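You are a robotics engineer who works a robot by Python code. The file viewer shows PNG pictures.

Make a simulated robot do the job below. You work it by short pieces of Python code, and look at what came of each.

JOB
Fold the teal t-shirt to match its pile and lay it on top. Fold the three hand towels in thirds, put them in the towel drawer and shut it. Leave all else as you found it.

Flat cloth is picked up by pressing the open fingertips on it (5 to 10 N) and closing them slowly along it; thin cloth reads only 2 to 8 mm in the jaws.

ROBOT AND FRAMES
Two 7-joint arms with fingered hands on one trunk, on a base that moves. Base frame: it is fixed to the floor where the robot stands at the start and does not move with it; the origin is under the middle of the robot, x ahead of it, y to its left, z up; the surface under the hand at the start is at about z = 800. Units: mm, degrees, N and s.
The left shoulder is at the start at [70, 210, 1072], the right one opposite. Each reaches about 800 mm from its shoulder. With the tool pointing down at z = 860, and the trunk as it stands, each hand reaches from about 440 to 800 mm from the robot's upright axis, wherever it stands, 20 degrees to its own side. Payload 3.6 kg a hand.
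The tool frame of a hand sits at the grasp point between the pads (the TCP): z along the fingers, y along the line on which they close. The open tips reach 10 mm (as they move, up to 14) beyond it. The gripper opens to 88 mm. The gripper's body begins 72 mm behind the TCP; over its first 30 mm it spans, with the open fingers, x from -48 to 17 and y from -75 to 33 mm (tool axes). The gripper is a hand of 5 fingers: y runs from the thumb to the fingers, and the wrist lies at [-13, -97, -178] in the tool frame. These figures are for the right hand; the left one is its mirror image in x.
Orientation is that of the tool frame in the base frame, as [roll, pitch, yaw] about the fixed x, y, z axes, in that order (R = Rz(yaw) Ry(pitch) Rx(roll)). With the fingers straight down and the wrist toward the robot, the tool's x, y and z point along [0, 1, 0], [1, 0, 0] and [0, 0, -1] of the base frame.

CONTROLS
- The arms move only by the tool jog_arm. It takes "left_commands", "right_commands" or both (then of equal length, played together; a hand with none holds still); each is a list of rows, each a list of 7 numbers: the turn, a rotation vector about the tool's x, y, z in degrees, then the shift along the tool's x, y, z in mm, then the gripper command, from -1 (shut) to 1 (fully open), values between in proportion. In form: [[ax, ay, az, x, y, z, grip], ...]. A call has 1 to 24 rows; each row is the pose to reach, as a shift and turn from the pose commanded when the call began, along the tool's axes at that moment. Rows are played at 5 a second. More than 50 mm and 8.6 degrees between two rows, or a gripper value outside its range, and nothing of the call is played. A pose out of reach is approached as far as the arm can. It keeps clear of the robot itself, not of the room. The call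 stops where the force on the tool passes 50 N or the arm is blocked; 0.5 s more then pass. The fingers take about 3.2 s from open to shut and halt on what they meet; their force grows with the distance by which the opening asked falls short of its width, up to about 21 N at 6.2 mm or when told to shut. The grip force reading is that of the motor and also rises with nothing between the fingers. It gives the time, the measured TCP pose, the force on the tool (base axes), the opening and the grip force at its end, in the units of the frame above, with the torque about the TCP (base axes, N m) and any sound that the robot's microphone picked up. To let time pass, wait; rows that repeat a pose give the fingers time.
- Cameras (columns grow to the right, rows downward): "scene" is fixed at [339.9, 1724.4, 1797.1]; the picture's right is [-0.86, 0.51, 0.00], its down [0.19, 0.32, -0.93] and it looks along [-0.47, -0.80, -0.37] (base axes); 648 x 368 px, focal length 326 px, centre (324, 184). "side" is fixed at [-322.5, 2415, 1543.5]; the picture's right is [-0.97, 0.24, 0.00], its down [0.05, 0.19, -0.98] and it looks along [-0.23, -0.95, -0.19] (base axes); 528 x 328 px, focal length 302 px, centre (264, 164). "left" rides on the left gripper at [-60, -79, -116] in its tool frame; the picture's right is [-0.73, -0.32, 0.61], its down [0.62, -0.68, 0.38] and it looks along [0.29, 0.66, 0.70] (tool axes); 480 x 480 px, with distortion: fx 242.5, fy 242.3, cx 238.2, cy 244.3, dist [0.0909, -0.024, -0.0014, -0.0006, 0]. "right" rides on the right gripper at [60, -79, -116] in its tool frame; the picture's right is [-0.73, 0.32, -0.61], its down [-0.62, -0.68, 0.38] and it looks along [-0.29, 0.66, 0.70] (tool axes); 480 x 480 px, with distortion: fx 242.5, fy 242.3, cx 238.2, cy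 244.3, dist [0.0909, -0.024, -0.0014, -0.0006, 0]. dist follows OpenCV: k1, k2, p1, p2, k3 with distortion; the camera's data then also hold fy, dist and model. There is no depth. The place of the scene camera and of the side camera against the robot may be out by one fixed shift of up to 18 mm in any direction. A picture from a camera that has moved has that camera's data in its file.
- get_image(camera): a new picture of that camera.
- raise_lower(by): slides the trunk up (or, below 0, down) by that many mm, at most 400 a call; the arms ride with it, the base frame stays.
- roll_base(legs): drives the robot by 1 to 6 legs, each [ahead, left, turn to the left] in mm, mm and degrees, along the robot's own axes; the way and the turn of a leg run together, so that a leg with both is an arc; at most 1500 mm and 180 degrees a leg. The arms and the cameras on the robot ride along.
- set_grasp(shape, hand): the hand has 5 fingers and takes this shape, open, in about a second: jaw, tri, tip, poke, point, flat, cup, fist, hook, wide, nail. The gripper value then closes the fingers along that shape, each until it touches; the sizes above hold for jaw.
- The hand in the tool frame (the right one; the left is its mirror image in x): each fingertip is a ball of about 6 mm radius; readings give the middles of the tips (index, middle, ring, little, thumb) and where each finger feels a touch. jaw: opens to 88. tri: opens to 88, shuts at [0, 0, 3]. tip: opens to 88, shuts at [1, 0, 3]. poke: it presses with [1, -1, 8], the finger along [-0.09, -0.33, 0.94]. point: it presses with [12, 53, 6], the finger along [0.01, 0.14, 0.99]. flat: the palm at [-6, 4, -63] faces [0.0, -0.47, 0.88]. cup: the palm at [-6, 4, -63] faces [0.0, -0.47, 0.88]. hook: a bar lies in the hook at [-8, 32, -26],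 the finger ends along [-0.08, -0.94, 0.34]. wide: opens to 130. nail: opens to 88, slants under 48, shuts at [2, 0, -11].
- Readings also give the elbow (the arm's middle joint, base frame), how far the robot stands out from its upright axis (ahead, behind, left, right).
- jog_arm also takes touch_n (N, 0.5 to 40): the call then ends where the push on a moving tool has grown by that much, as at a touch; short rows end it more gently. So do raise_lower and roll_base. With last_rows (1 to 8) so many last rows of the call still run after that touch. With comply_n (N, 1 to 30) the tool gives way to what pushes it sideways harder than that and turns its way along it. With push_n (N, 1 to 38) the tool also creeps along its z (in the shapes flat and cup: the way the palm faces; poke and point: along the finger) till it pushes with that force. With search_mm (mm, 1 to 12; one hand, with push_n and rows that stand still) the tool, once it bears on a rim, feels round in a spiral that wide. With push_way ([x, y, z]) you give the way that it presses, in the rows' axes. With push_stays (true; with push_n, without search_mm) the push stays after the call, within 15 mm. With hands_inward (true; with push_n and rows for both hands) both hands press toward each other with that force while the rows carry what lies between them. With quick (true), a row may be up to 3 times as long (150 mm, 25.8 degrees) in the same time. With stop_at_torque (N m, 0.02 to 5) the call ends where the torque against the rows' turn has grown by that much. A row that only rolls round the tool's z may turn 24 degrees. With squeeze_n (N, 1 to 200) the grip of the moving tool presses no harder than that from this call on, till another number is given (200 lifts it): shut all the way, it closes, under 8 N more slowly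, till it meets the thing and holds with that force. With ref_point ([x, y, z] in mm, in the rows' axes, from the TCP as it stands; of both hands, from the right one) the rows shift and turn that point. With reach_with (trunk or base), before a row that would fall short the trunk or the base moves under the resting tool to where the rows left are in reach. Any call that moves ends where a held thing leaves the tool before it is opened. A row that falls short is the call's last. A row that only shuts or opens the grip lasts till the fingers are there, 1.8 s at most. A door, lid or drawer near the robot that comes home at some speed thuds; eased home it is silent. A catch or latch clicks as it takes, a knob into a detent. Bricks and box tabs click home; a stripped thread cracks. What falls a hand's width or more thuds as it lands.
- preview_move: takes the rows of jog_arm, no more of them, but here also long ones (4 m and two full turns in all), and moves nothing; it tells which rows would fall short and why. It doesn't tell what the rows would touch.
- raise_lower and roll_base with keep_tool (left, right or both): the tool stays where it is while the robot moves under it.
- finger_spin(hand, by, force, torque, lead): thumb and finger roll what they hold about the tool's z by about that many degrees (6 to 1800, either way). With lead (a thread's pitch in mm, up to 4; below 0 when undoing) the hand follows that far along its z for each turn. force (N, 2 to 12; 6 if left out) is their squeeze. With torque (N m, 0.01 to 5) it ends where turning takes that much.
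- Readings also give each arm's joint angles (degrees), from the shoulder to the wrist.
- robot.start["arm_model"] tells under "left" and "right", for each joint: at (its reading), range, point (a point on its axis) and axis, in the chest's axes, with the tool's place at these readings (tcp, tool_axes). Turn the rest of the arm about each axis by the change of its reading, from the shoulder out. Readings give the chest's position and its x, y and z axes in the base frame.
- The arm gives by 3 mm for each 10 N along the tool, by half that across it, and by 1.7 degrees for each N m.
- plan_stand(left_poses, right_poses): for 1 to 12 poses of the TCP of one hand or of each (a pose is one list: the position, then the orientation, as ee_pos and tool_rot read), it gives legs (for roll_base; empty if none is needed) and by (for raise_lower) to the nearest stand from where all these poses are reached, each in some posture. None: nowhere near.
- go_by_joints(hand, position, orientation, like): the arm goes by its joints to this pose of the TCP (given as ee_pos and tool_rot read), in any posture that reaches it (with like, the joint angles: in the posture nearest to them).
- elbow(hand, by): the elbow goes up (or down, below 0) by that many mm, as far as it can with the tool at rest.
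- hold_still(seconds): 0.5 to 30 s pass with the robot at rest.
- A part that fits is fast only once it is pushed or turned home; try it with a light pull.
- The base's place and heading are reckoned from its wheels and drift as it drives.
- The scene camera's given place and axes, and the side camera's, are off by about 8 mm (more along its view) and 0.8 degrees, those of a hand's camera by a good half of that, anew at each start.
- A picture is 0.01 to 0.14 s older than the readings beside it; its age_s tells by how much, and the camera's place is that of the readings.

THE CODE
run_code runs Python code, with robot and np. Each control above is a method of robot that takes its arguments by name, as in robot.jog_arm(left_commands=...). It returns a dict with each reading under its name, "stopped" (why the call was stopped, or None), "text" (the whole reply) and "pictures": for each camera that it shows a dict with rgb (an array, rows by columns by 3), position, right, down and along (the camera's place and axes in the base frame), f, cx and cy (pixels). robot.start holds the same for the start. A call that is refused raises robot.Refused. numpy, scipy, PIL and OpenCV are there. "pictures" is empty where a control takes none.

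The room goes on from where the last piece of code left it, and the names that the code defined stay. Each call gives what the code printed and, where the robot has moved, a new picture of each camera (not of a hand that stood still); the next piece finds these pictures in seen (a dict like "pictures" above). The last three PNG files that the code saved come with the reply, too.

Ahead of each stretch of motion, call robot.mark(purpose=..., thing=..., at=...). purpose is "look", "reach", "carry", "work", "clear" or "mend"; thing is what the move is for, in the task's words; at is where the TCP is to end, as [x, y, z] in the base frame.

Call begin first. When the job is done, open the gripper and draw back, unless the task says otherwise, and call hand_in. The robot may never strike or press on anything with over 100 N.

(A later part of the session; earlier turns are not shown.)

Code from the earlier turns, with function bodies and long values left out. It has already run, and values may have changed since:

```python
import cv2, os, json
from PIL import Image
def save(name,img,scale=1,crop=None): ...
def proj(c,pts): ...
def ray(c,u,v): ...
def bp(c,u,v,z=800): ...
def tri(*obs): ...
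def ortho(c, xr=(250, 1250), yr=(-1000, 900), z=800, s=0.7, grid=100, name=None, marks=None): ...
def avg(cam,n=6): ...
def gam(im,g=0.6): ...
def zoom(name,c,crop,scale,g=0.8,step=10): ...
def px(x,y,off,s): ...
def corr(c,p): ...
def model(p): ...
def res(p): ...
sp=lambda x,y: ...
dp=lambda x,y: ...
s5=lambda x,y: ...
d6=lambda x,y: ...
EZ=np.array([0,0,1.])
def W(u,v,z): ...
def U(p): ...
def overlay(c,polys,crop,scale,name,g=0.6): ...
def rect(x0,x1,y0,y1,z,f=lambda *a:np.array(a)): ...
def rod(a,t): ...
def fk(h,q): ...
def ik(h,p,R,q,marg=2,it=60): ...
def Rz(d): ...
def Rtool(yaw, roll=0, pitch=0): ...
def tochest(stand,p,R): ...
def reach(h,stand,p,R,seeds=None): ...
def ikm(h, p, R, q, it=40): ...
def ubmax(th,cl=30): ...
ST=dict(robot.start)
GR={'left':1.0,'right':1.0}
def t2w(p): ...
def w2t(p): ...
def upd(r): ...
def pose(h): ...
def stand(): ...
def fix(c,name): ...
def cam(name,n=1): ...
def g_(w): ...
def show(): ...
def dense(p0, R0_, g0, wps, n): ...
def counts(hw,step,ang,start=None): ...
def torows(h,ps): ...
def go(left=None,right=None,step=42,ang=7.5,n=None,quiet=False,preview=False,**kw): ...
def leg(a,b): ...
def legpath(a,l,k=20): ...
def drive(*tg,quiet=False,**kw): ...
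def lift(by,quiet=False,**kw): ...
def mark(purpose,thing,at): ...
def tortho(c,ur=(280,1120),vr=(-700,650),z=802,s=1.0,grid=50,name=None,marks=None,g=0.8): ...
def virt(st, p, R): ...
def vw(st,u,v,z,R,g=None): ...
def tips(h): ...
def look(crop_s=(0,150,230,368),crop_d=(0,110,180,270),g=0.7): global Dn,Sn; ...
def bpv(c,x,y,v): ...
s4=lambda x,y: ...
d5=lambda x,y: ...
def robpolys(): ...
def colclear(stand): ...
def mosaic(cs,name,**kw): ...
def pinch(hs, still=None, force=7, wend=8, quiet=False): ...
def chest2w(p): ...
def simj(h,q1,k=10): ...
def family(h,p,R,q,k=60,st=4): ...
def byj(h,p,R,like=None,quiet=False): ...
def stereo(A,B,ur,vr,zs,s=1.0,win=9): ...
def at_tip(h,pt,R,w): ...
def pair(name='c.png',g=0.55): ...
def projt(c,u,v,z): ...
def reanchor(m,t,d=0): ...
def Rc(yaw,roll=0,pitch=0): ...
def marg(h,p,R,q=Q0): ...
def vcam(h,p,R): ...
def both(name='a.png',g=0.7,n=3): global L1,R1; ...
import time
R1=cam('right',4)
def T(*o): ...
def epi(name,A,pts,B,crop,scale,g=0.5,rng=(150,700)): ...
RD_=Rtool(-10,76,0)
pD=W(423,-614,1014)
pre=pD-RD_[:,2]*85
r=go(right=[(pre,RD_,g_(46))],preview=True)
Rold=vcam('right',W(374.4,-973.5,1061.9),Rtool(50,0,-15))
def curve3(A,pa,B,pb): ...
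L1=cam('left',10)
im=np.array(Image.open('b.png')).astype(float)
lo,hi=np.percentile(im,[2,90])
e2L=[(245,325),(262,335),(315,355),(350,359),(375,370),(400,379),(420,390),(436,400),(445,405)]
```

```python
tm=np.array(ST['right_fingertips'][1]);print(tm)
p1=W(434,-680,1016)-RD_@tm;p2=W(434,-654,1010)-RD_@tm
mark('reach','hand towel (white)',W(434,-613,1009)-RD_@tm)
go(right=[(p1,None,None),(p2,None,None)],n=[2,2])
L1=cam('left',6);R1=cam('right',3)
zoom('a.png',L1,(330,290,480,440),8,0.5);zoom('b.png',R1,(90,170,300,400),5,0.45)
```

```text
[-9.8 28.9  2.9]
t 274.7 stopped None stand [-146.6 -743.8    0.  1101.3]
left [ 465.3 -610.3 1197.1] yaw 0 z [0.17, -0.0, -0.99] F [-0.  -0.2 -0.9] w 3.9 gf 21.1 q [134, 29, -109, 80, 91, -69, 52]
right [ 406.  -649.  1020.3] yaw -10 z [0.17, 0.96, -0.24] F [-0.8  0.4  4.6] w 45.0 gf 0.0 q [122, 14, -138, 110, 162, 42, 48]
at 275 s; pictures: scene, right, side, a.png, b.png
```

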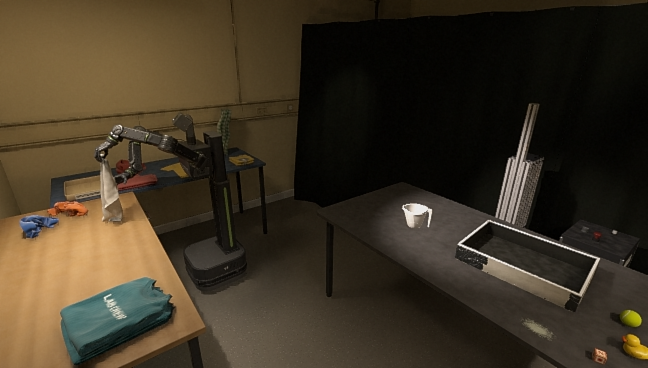

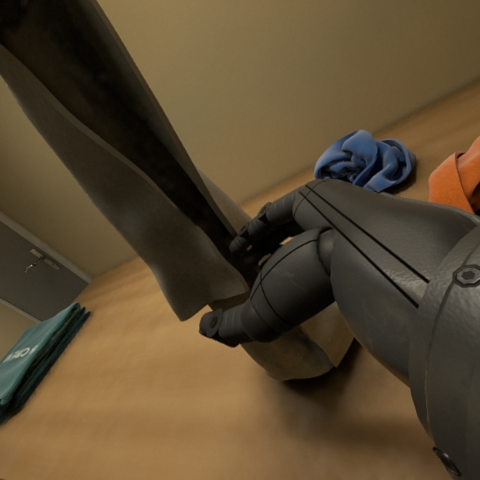

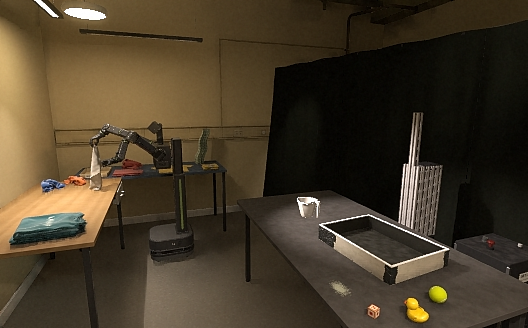

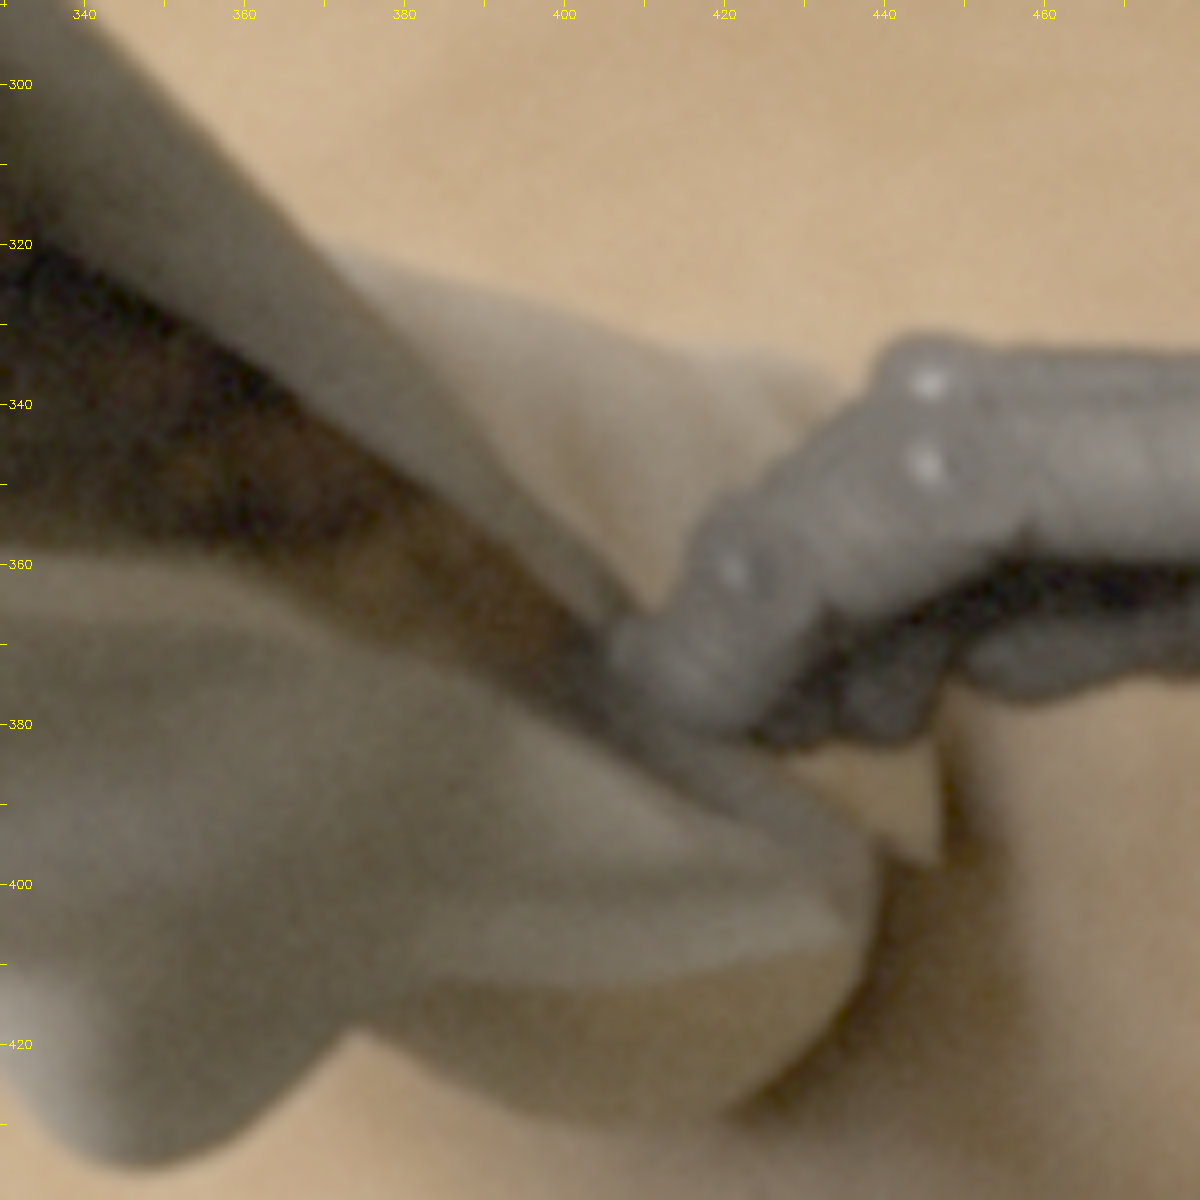

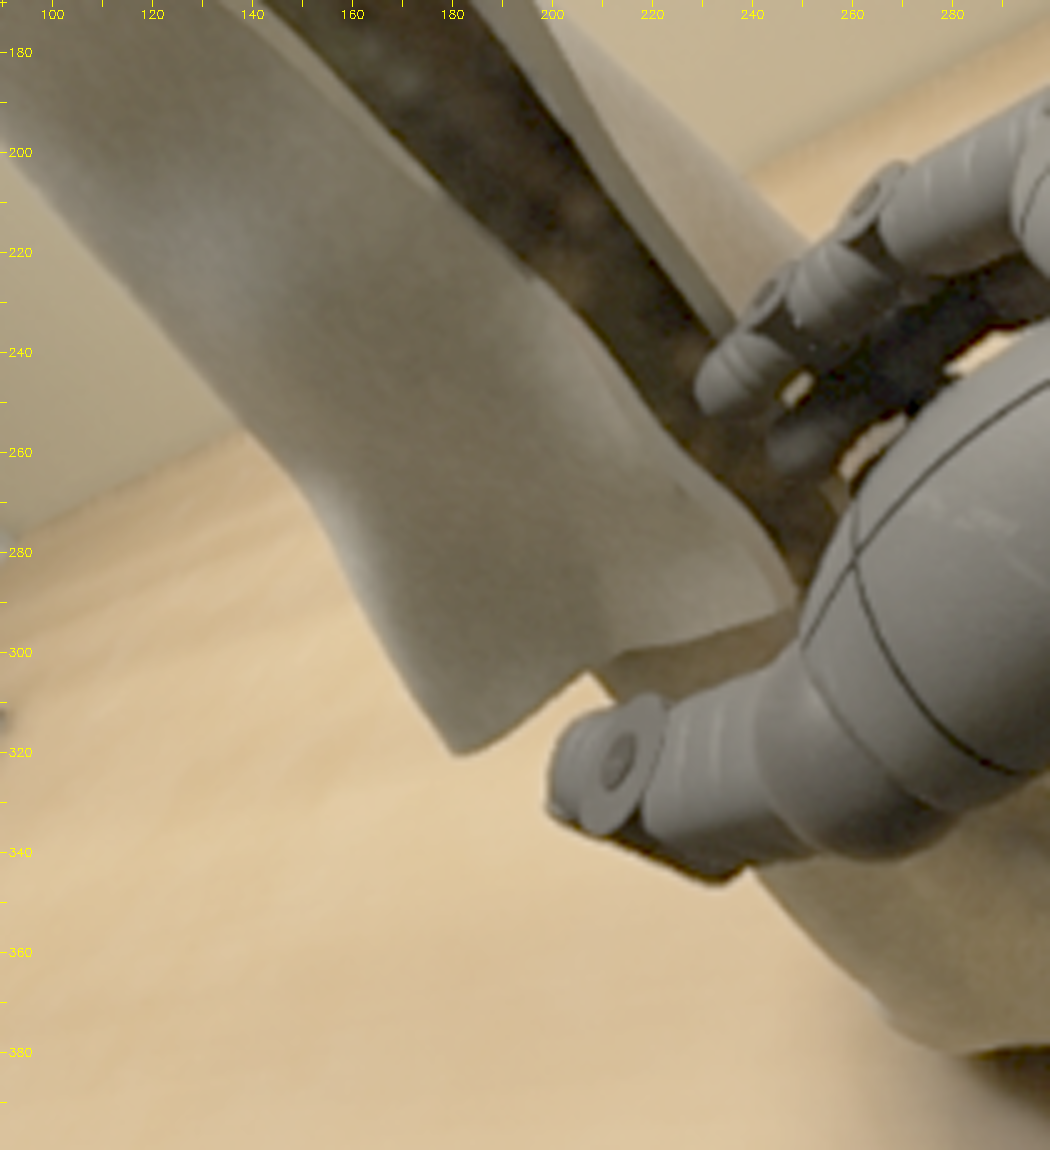

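```python
p3=W(432,-638,1009)-RD_@tm;p4=W(435,-611,1006)-RD_@tm
go(right=[(p3,None,None),(p4,None,None)],n=[2,2],quiet=True)
R1=cam('right',1);zoom('b.png',R1,(90,140,340,400),4,0.45)
go(right=[(p4+RD_[:,1]*12,None,g_(14)),(p4+RD_[:,1]*14,None,-1),(None,None,-1)],n=[5,1,2])
both(g=0.55)
```

```text
t 278.9 stopped None stand [-146.6 -743.8    0.  1102.3]
left [ 465.4 -609.8 1197. ] yaw 0 z [0.17, -0.0, -0.99] F [ 0.5  0.5 -1.5] w 3.7 gf 21.3 q [134, 30, -109, 81, 90, -69, 52]
right [ 419.5 -608.4 1016.2] yaw -10 z [0.17, 0.96, -0.24] F [-1.   0.8  4.9] w 0.0 gf 15.4 q [124, 2, -142, 103, 164, 43, 57]
at 280 s; pictures: scene, right, side, b.png, a.png
```

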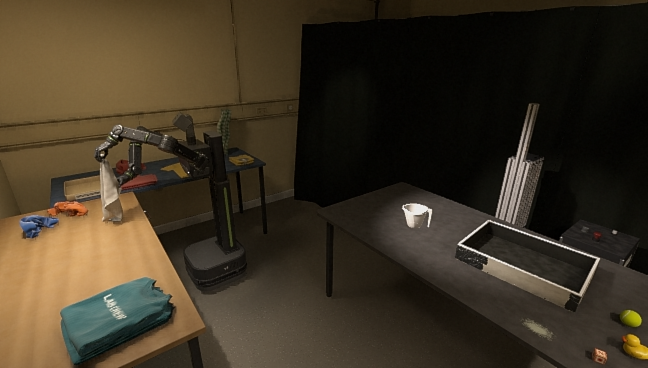

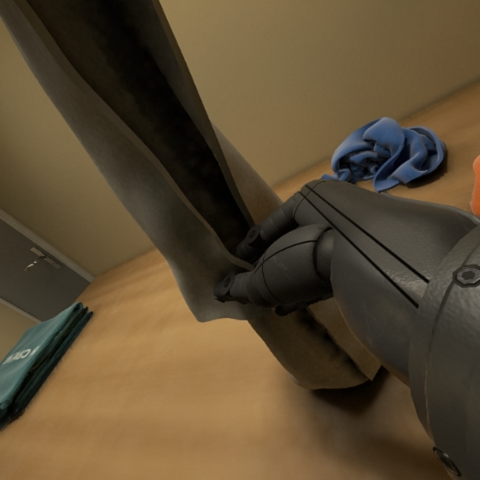

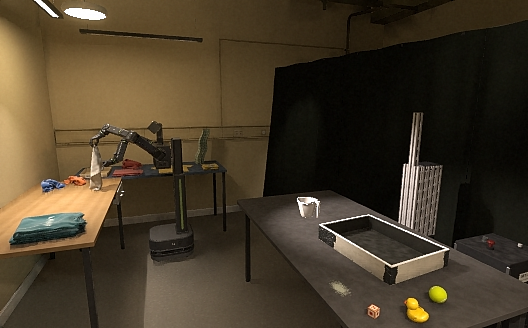

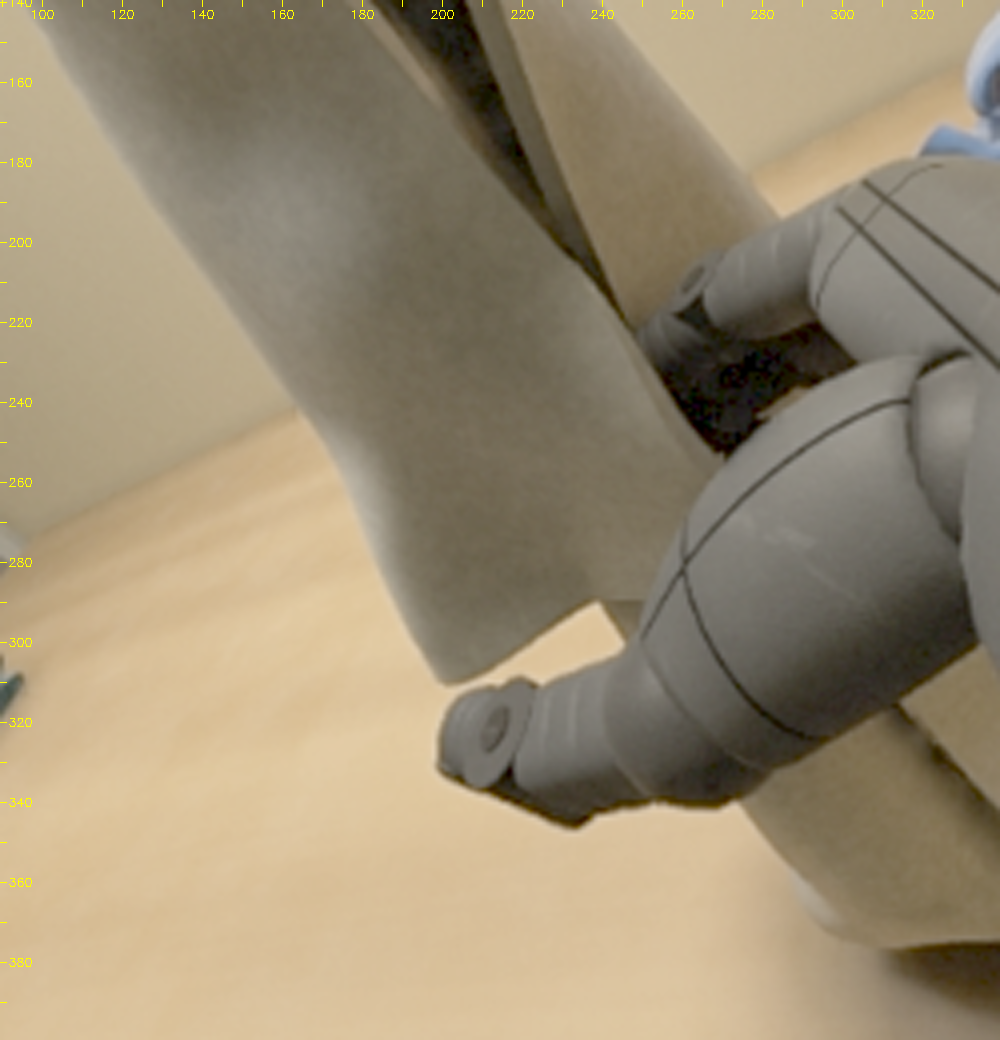

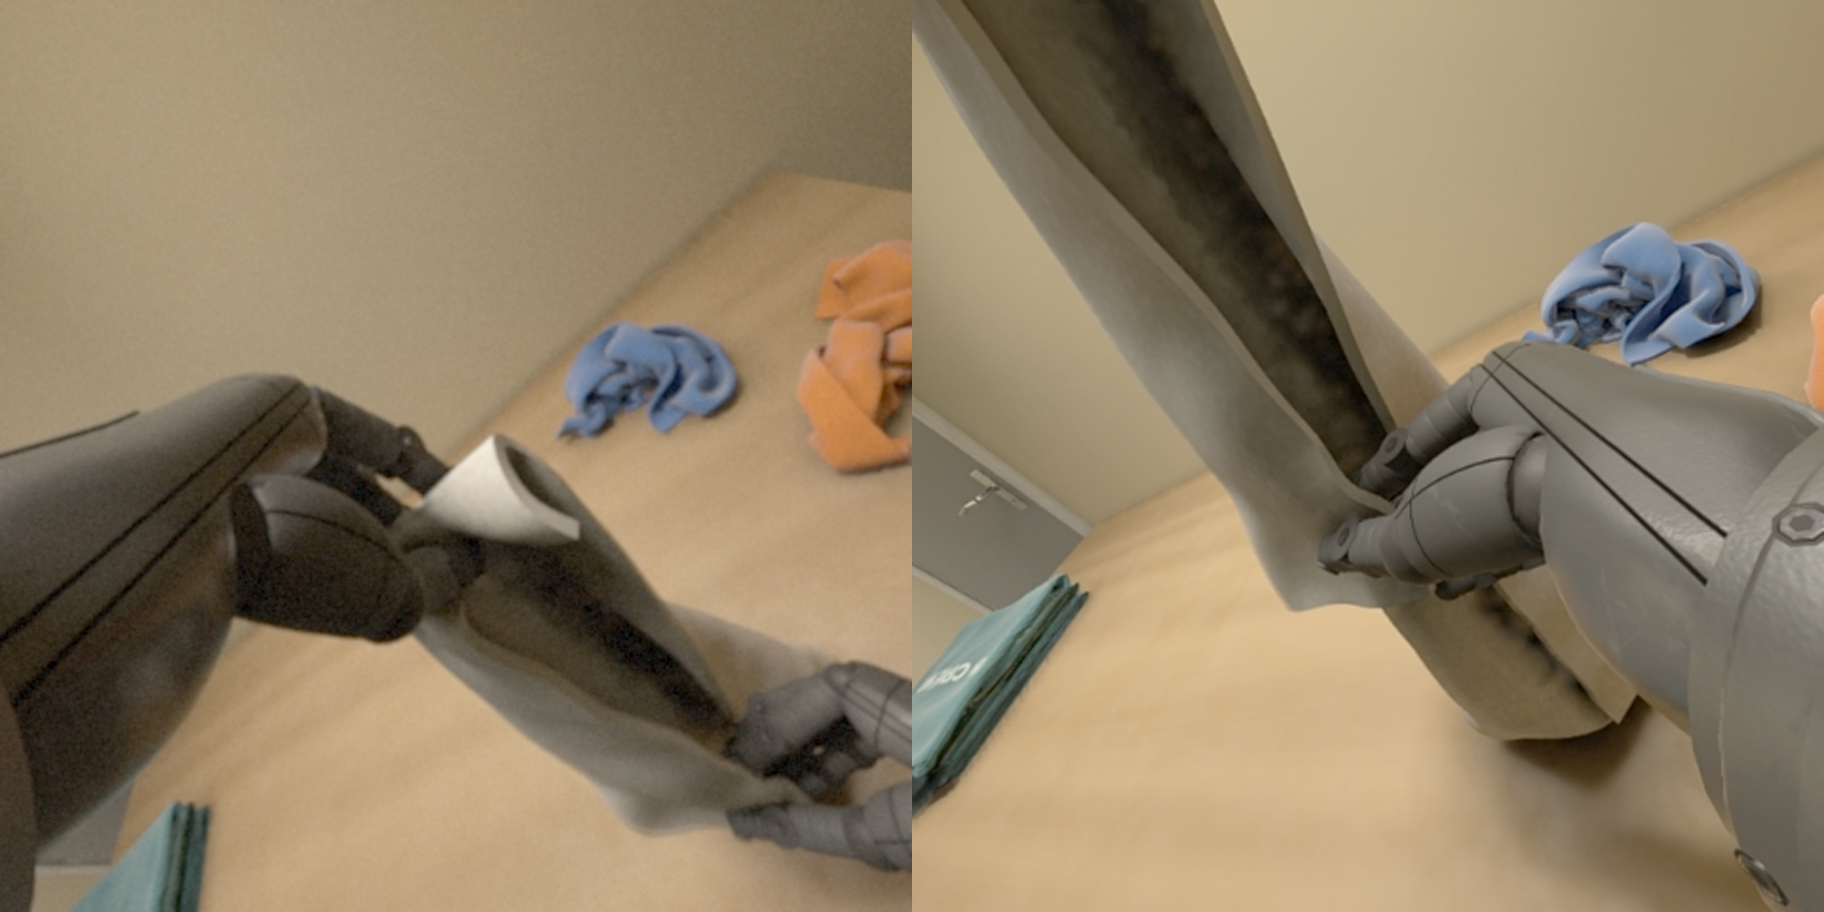

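```python
pL0,RL0=pose('left');pR0,RR0=pose('right')
pL1=chest2w((600,100,100));wl=[];wr=[]
d0=U(pR0)-U(pL0)
for s in(0.25,0.5,0.75,1.0):
    ph=np.radians(90*s);pl_=pL0+(pL1-pL0)*s;du=d0[0]*(1-s)
    rr=np.sqrt(186**2-du**2)
    wl.append((pl_,Rtool(-8*s,0,-10),None));wr.append((pl_+W(du,-rr*np.sin(ph),-rr*np.cos(ph)),Rtool(-10+18*s,76*(1-s),-10*s),None))
mark('work','hand towel (white)',wr[-1][0])
r=go(left=wl,right=wr,n=[3,3,3,3],preview=True)
if 'every row is in reach' in r['text']:
    go(left=wl,right=wr,n=[3,3,3,3]);time.sleep(1.5);both(g=0.55)
    Sn=cam('scene',3);zoom('b.png',Sn,(50,110,190,240),8,0.7)
```

```text
12 right hand would fall short: row 4, 5, 6, 7, 8, 9, 10, 11, 12 (row 4: joint 3, 5 at its end (1 is at the shoulder); short by 17.0 mm and 5.0 degrees; another posture of the arm reaches the last pose; with reach_with the robot looks for a place from which the rows are in reach)
left fingertips at the last pose, as now bent (base frame): [[533.0, -612.0, 1200.0], [530.0, -592.0, 1200.0], [531.0, -579.0, 1205.0], [525.0, -566.0, 1213.0], [519.0, -606.0, 1202.0]]
right fingertips at the last pose, as now bent (base frame): [[543.0, -779.0, 1199.0], [543.0, -796.0, 1200.0], [542.0, -809.0, 1202.0], [546.0, -821.0, 1212.0], [532.0, -786.0, 1197.0]]
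at 280 s; pictures: scene, side
```

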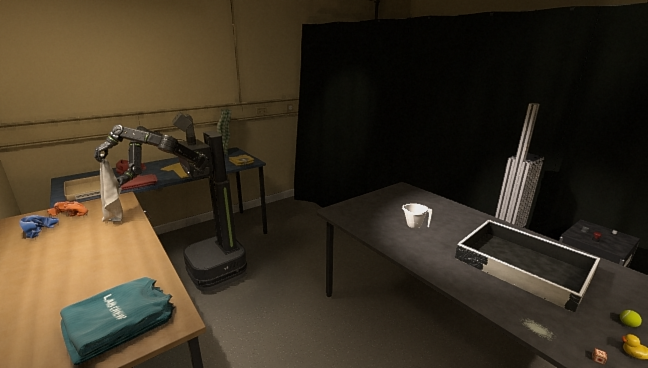

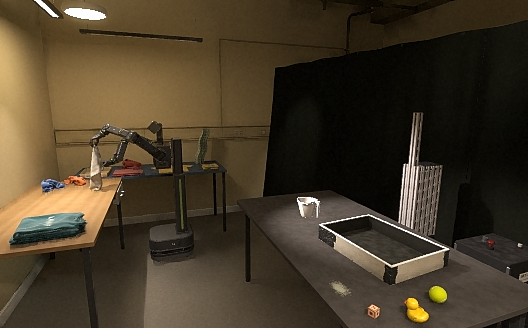

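```python
def arcwp(ori,pL1,ss=(0.25,0.5,0.75,1.0),rad=186):
    wl=[];wr=[]
    for s,o in zip(ss,ori):
        ph=np.radians(90*s);pl_=pL0+(pL1-pL0)*s;du=d0[0]*(1-s);rr=np.sqrt(rad**2-du**2)
        wl.append((pl_,Rtool(-8*s,0,-10),None));wr.append((pl_+W(du,-rr*np.sin(ph),-rr*np.cos(ph)),Rtool(*o),None))
    return wl,wr
for ori in ([(5,60,-10),(15,40,-20),(15,18,-20),(8,0,-10)],[(-10,55,-20),(-5,35,-30),(3,15,-25),(8,0,-12)],[(10,65,0),(30,45,-10),(25,20,-15),(8,0,-10)]):
    for z in(100,30):
        wl,wr=arcwp(ori,chest2w((600,100,z)))
        r=robot.preview_move(**{h+'_commands':torows(h,dense(*pose(h),GR[h],w,[4]*4)) for h,w in(('left',wl),('right',wr))});print(ori,z,r['text'].split('\n')[0][:170])
```

```text
[(5, 60, -10), (15, 40, -20), (15, 18, -20), (8, 0, -10)] 100 right hand would fall short: row 8, 9, 10, 11, 12, 13, 14, 15, 16 (row 8: joint 3, 5 at its end (1 is at the shoulder); short by 10.0 mm and 3.0 degrees; another posture 
[(5, 60, -10), (15, 40, -20), (15, 18, -20), (8, 0, -10)] 30 right hand would fall short: row 9, 10, 11, 12, 13, 14, 15, 16 (row 9: joint 3, 5 at its end (1 is at the shoulder); short by 17.0 mm and 6.0 degrees; another posture of 
[(-10, 55, -20), (-5, 35, -30), (3, 15, -25), (8, 0, -12)] 100 right hand would fall short: row 1, 2, 3, 4, 5, 6, 7, 8, 9, 10, 11, 12, 13, 14, 15, 16 (row 1: joint 3, 5 at its end (1 is at the shoulder); short by 13.0 mm and 6.0 degr
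[(-10, 55, -20), (-5, 35, -30), (3, 15, -25), (8, 0, -12)] 30 right hand would fall short: row 1, 2, 3, 4, 5, 6, 7, 8, 9, 10, 11, 12, 13, 14, 15, 16 (row 1: joint 3, 5 at its end (1 is at the shoulder); short by 13.0 mm and 5.0 degr
[(10, 65, 0), (30, 45, -10), (25, 20, -15), (8, 0, -10)] 100 every row is in reach
[(10, 65, 0), (30, 45, -10), (25, 20, -15), (8, 0, -10)] 30 every row is in reach
at 280 s; pictures: scene, side
```

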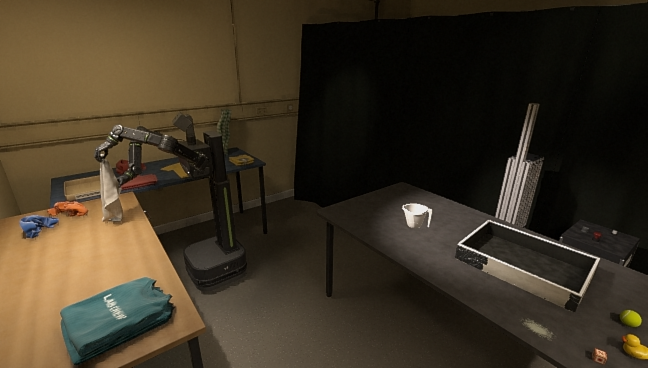

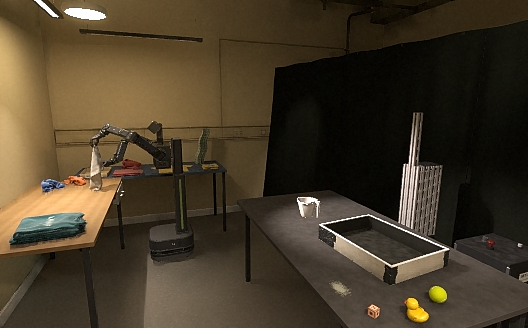

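```python
wl,wr=arcwp([(10,65,0),(30,45,-10),(25,20,-15),(8,0,-10)],chest2w((600,100,100)))
mark('work','hand towel (white)',wr[-1][0])
go(left=wl,right=wr,n=[4]*4);time.sleep(1.5);both(g=0.55)
Sn=cam('scene',3);zoom('b.png',Sn,(50,110,190,240),8,0.7)
```

```text
t 283.4 stopped None stand [-146.6 -743.8    0.  1102. ]
left [ 453.3 -645.  1202.7] yaw -8 z [0.17, -0.03, -0.99] F [ 0.7 -3.5 -0.5] w 3.5 gf 21.3 q [133, 28, -107, 81, 94, -66, 46]
right [ 453.4 -829.9 1202.5] yaw 8 z [0.17, 0.02, -0.99] F [-0.2  3.8 -0.5] w 0.0 gf 20.9 q [134, 27, -108, 81, 94, -66, 48]
at 286 s; pictures: scene, right, left, side, a.png, b.png
```

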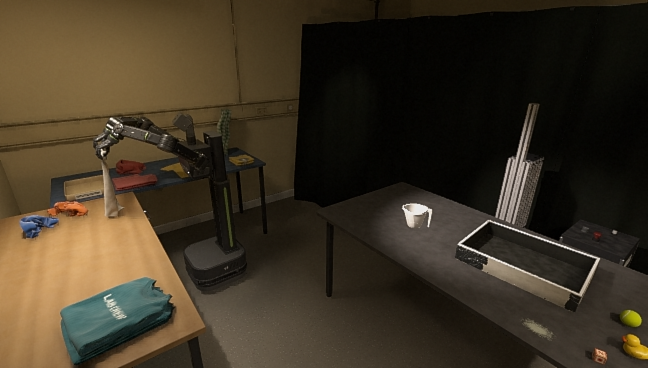

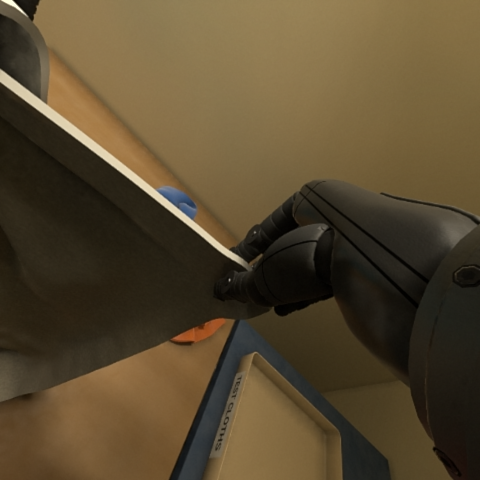

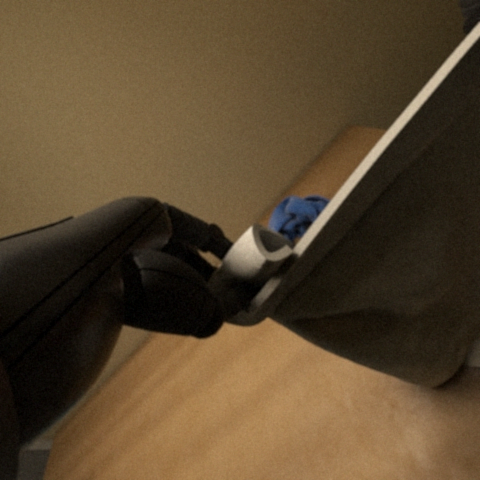

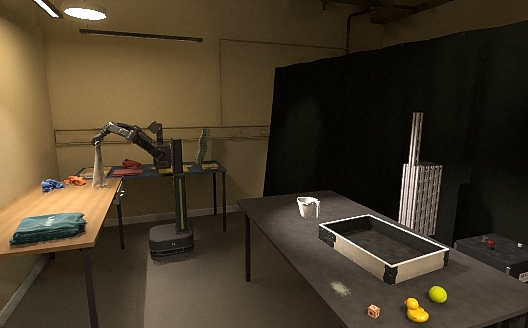

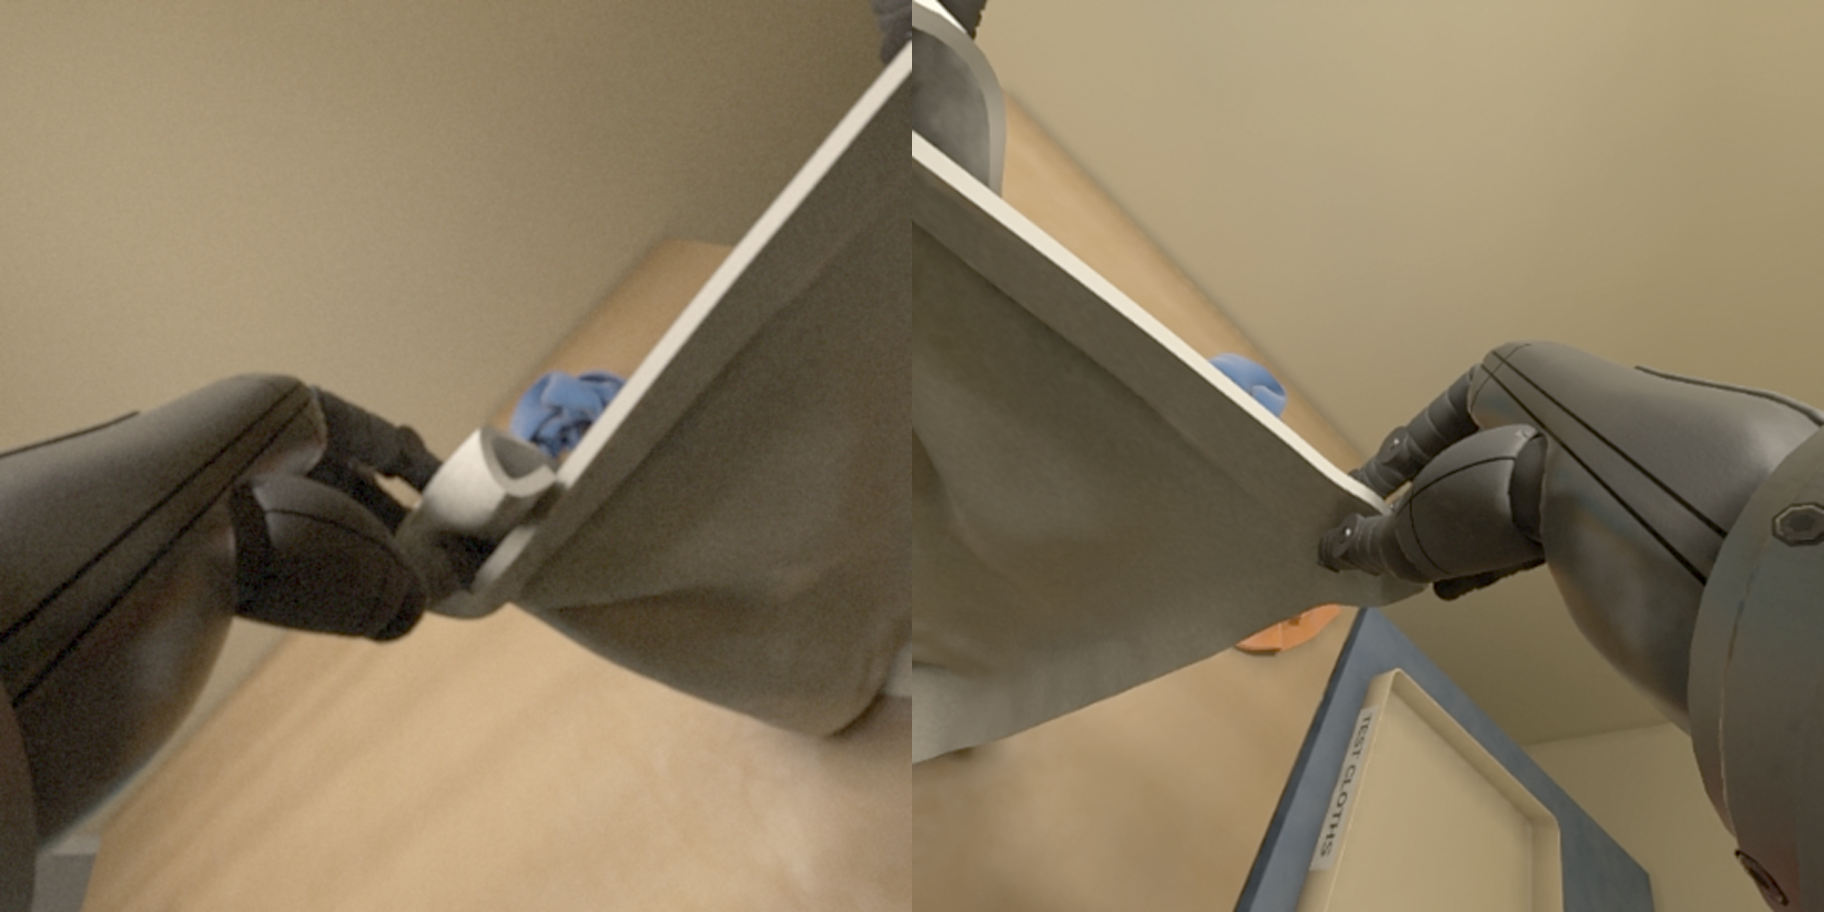

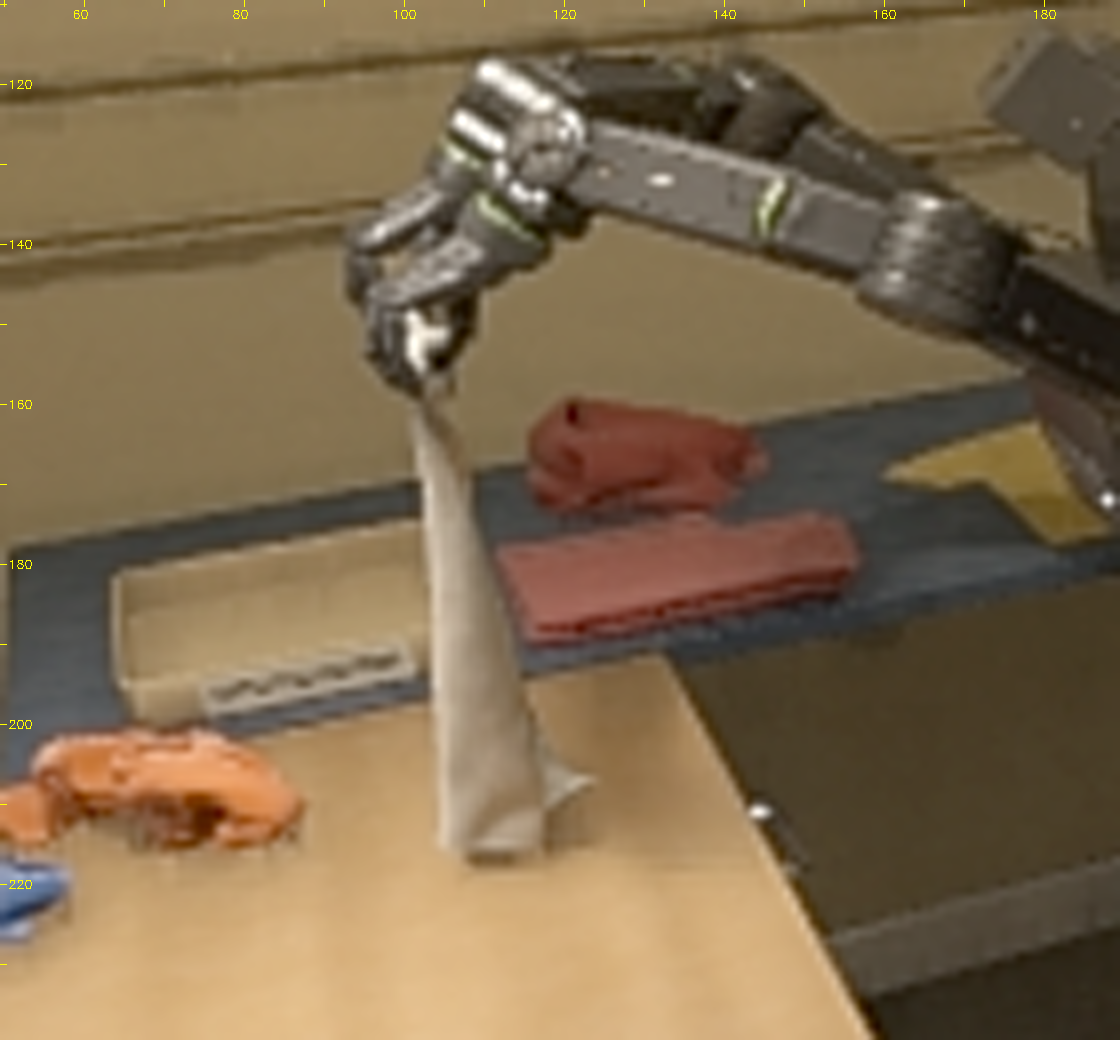

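```python
mark('carry','hand towel (white)',pose('left')[0]+EZ*120)
lift(120);time.sleep(2);both(g=0.55,n=1)
Sn=cam('scene',2);Dn=cam('side',2)
Image.fromarray(np.hstack([cv2.resize(gam(Sn['rgb'],0.8)[120:230,75:140],None,fx=9,fy=9,interpolation=cv2.INTER_CUBIC),cv2.resize(gam(Dn['rgb'],0.9)[115:205,70:125],None,fx=11,fy=11,interpolation=cv2.INTER_CUBIC)])).save('c.png')
```

```text
t 287.5 stopped None stand [-146.6 -743.8    0.  1222.4]
left [ 452.5 -645.2 1321.9] yaw -8 z [0.17, -0.03, -0.99] F [ 0.3 -4.1 -1.1] w 3.5 gf 20.7 q [134, 28, -107, 82, 94, -66, 47]
right [ 452.7 -830.3 1322.4] yaw 8 z [0.17, 0.02, -0.99] F [ 0.   3.5 -0.4] w 0.0 gf 21.4 q [135, 27, -109, 82, 94, -66, 48]
at 290 s; pictures: scene, right, left, side, a.png, c.png
```

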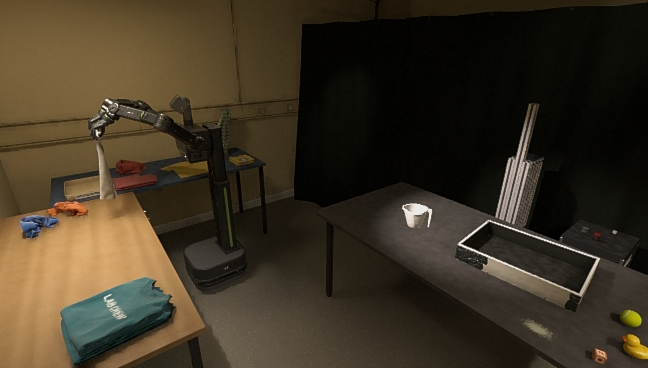

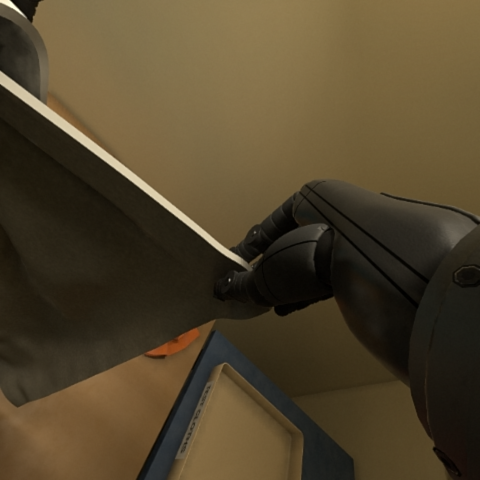

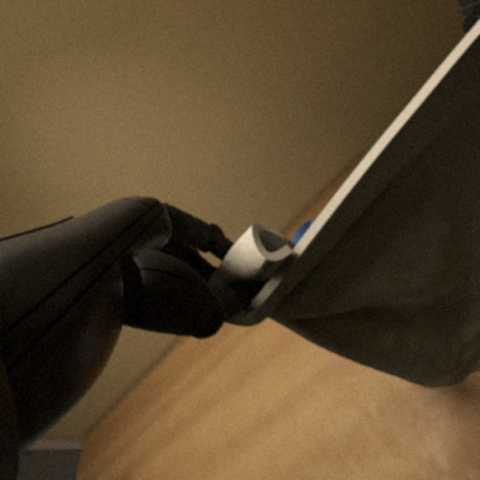

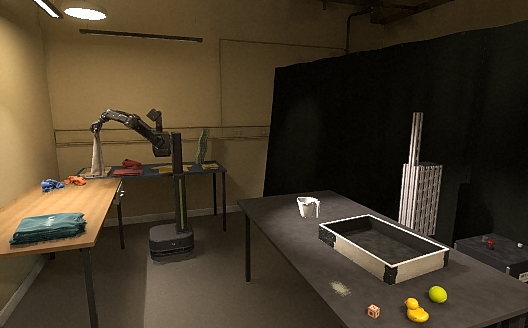

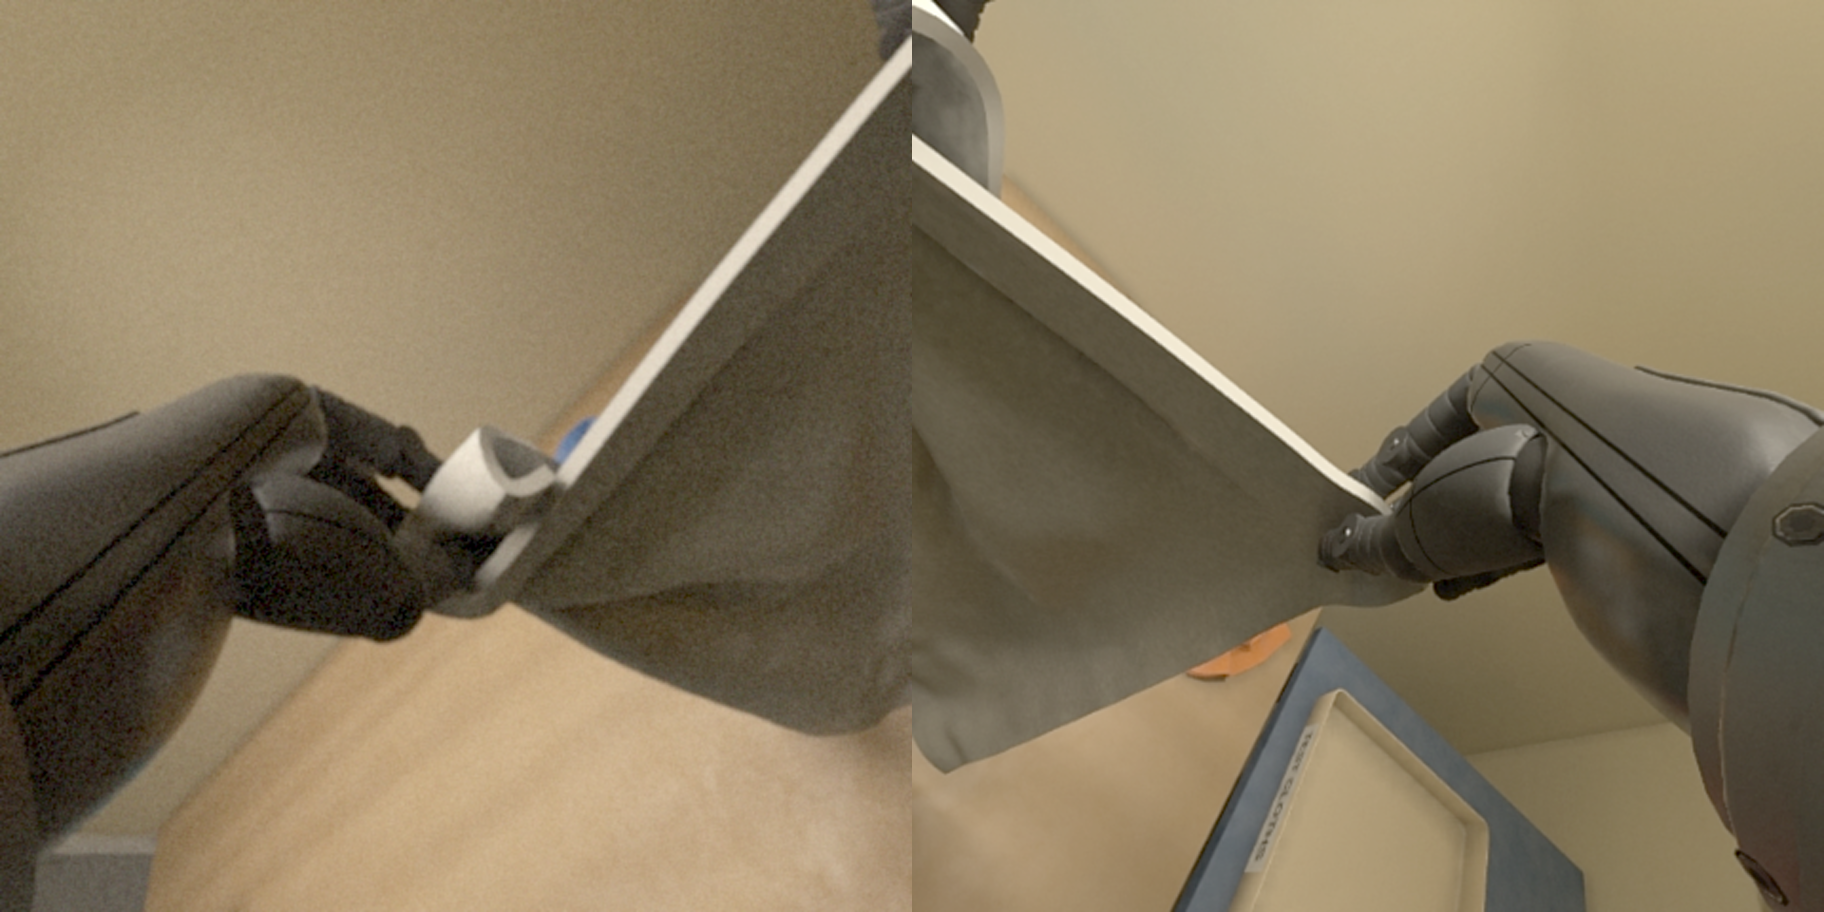

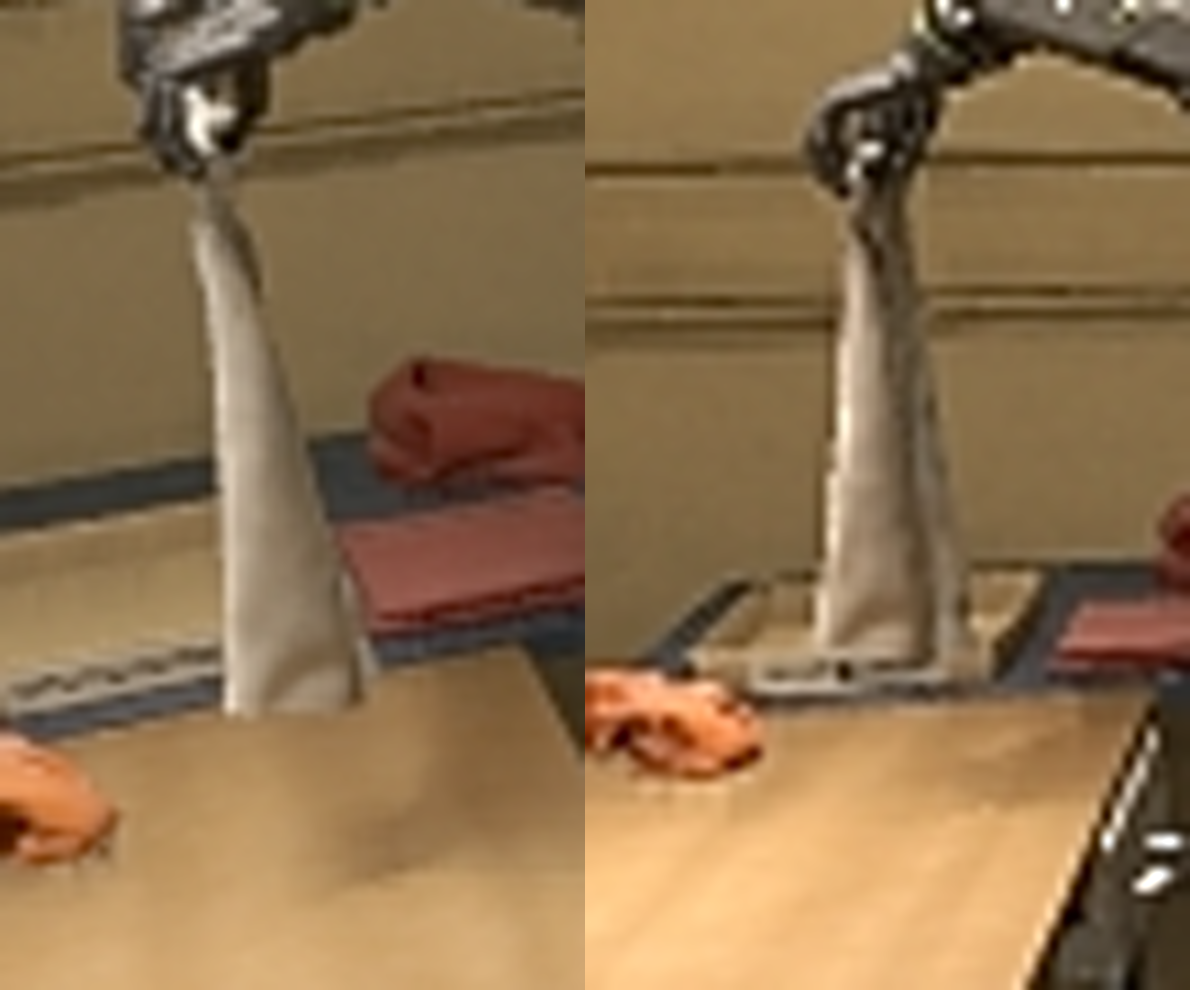

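```python
mark('carry','hand towel (white)',W(660,-60,1322))
drive((60,-150,0))
def two(u,z,pit,hw=91,vc=None,yaw=8,g=None,ang=0):
    vc=stand()[1] if vc is None else vc;n_=W(-np.sin(np.radians(ang)),np.cos(np.radians(ang)),0)
    return (W(u,vc,z)+n_*hw,Rtool(ang-yaw,0,pit),g),(W(u,vc,z)-n_*hw,Rtool(ang+yaw,0,pit),g)
def go2(pts,**kw): return go(left=[p[0] for p in pts],right=[p[1] for p in pts],**kw)
ub=stand()[0]
LAY=[two(ub+780,1310,-32),two(ub+770,1262,-32),two(ub+660,1190,-28),two(ub+520,1030,-16),two(ub+400,880,-4)]
go2(LAY,preview=True)
```

```text
t 293.3 stopped None stand [  57.1 -150.9   -0.5 1222. ]
left [ 662.7  -61.9 1323. ] yaw -9 z [0.17, -0.02, -0.99] F [ 0.4 -4.  -0.7] w 3.4 gf 21.4 q [134, 28, -107, 82, 94, -66, 47]
right [ 660.3 -247.1 1323.3] yaw 7 z [0.17, 0.02, -0.98] F [-0.3  4.  -0.4] w 0.0 gf 21.0 q [135, 27, -109, 81, 94, -66, 48]
22 every row is in reach
left fingertips at the last pose, as now bent (base frame): [[481.0, -29.0, 876.0], [478.0, -9.0, 876.0], [479.0, 4.0, 881.0], [474.0, 17.0, 890.0], [467.0, -24.0, 879.0]]
right fingertips at the last pose, as now bent (base frame): [[489.0, -192.0, 876.0], [490.0, -209.0, 877.0], [489.0, -222.0, 880.0], [494.0, -234.0, 890.0], [480.0, -199.0, 875.0]]
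at 293 s; pictures: scene, right, left, side
```

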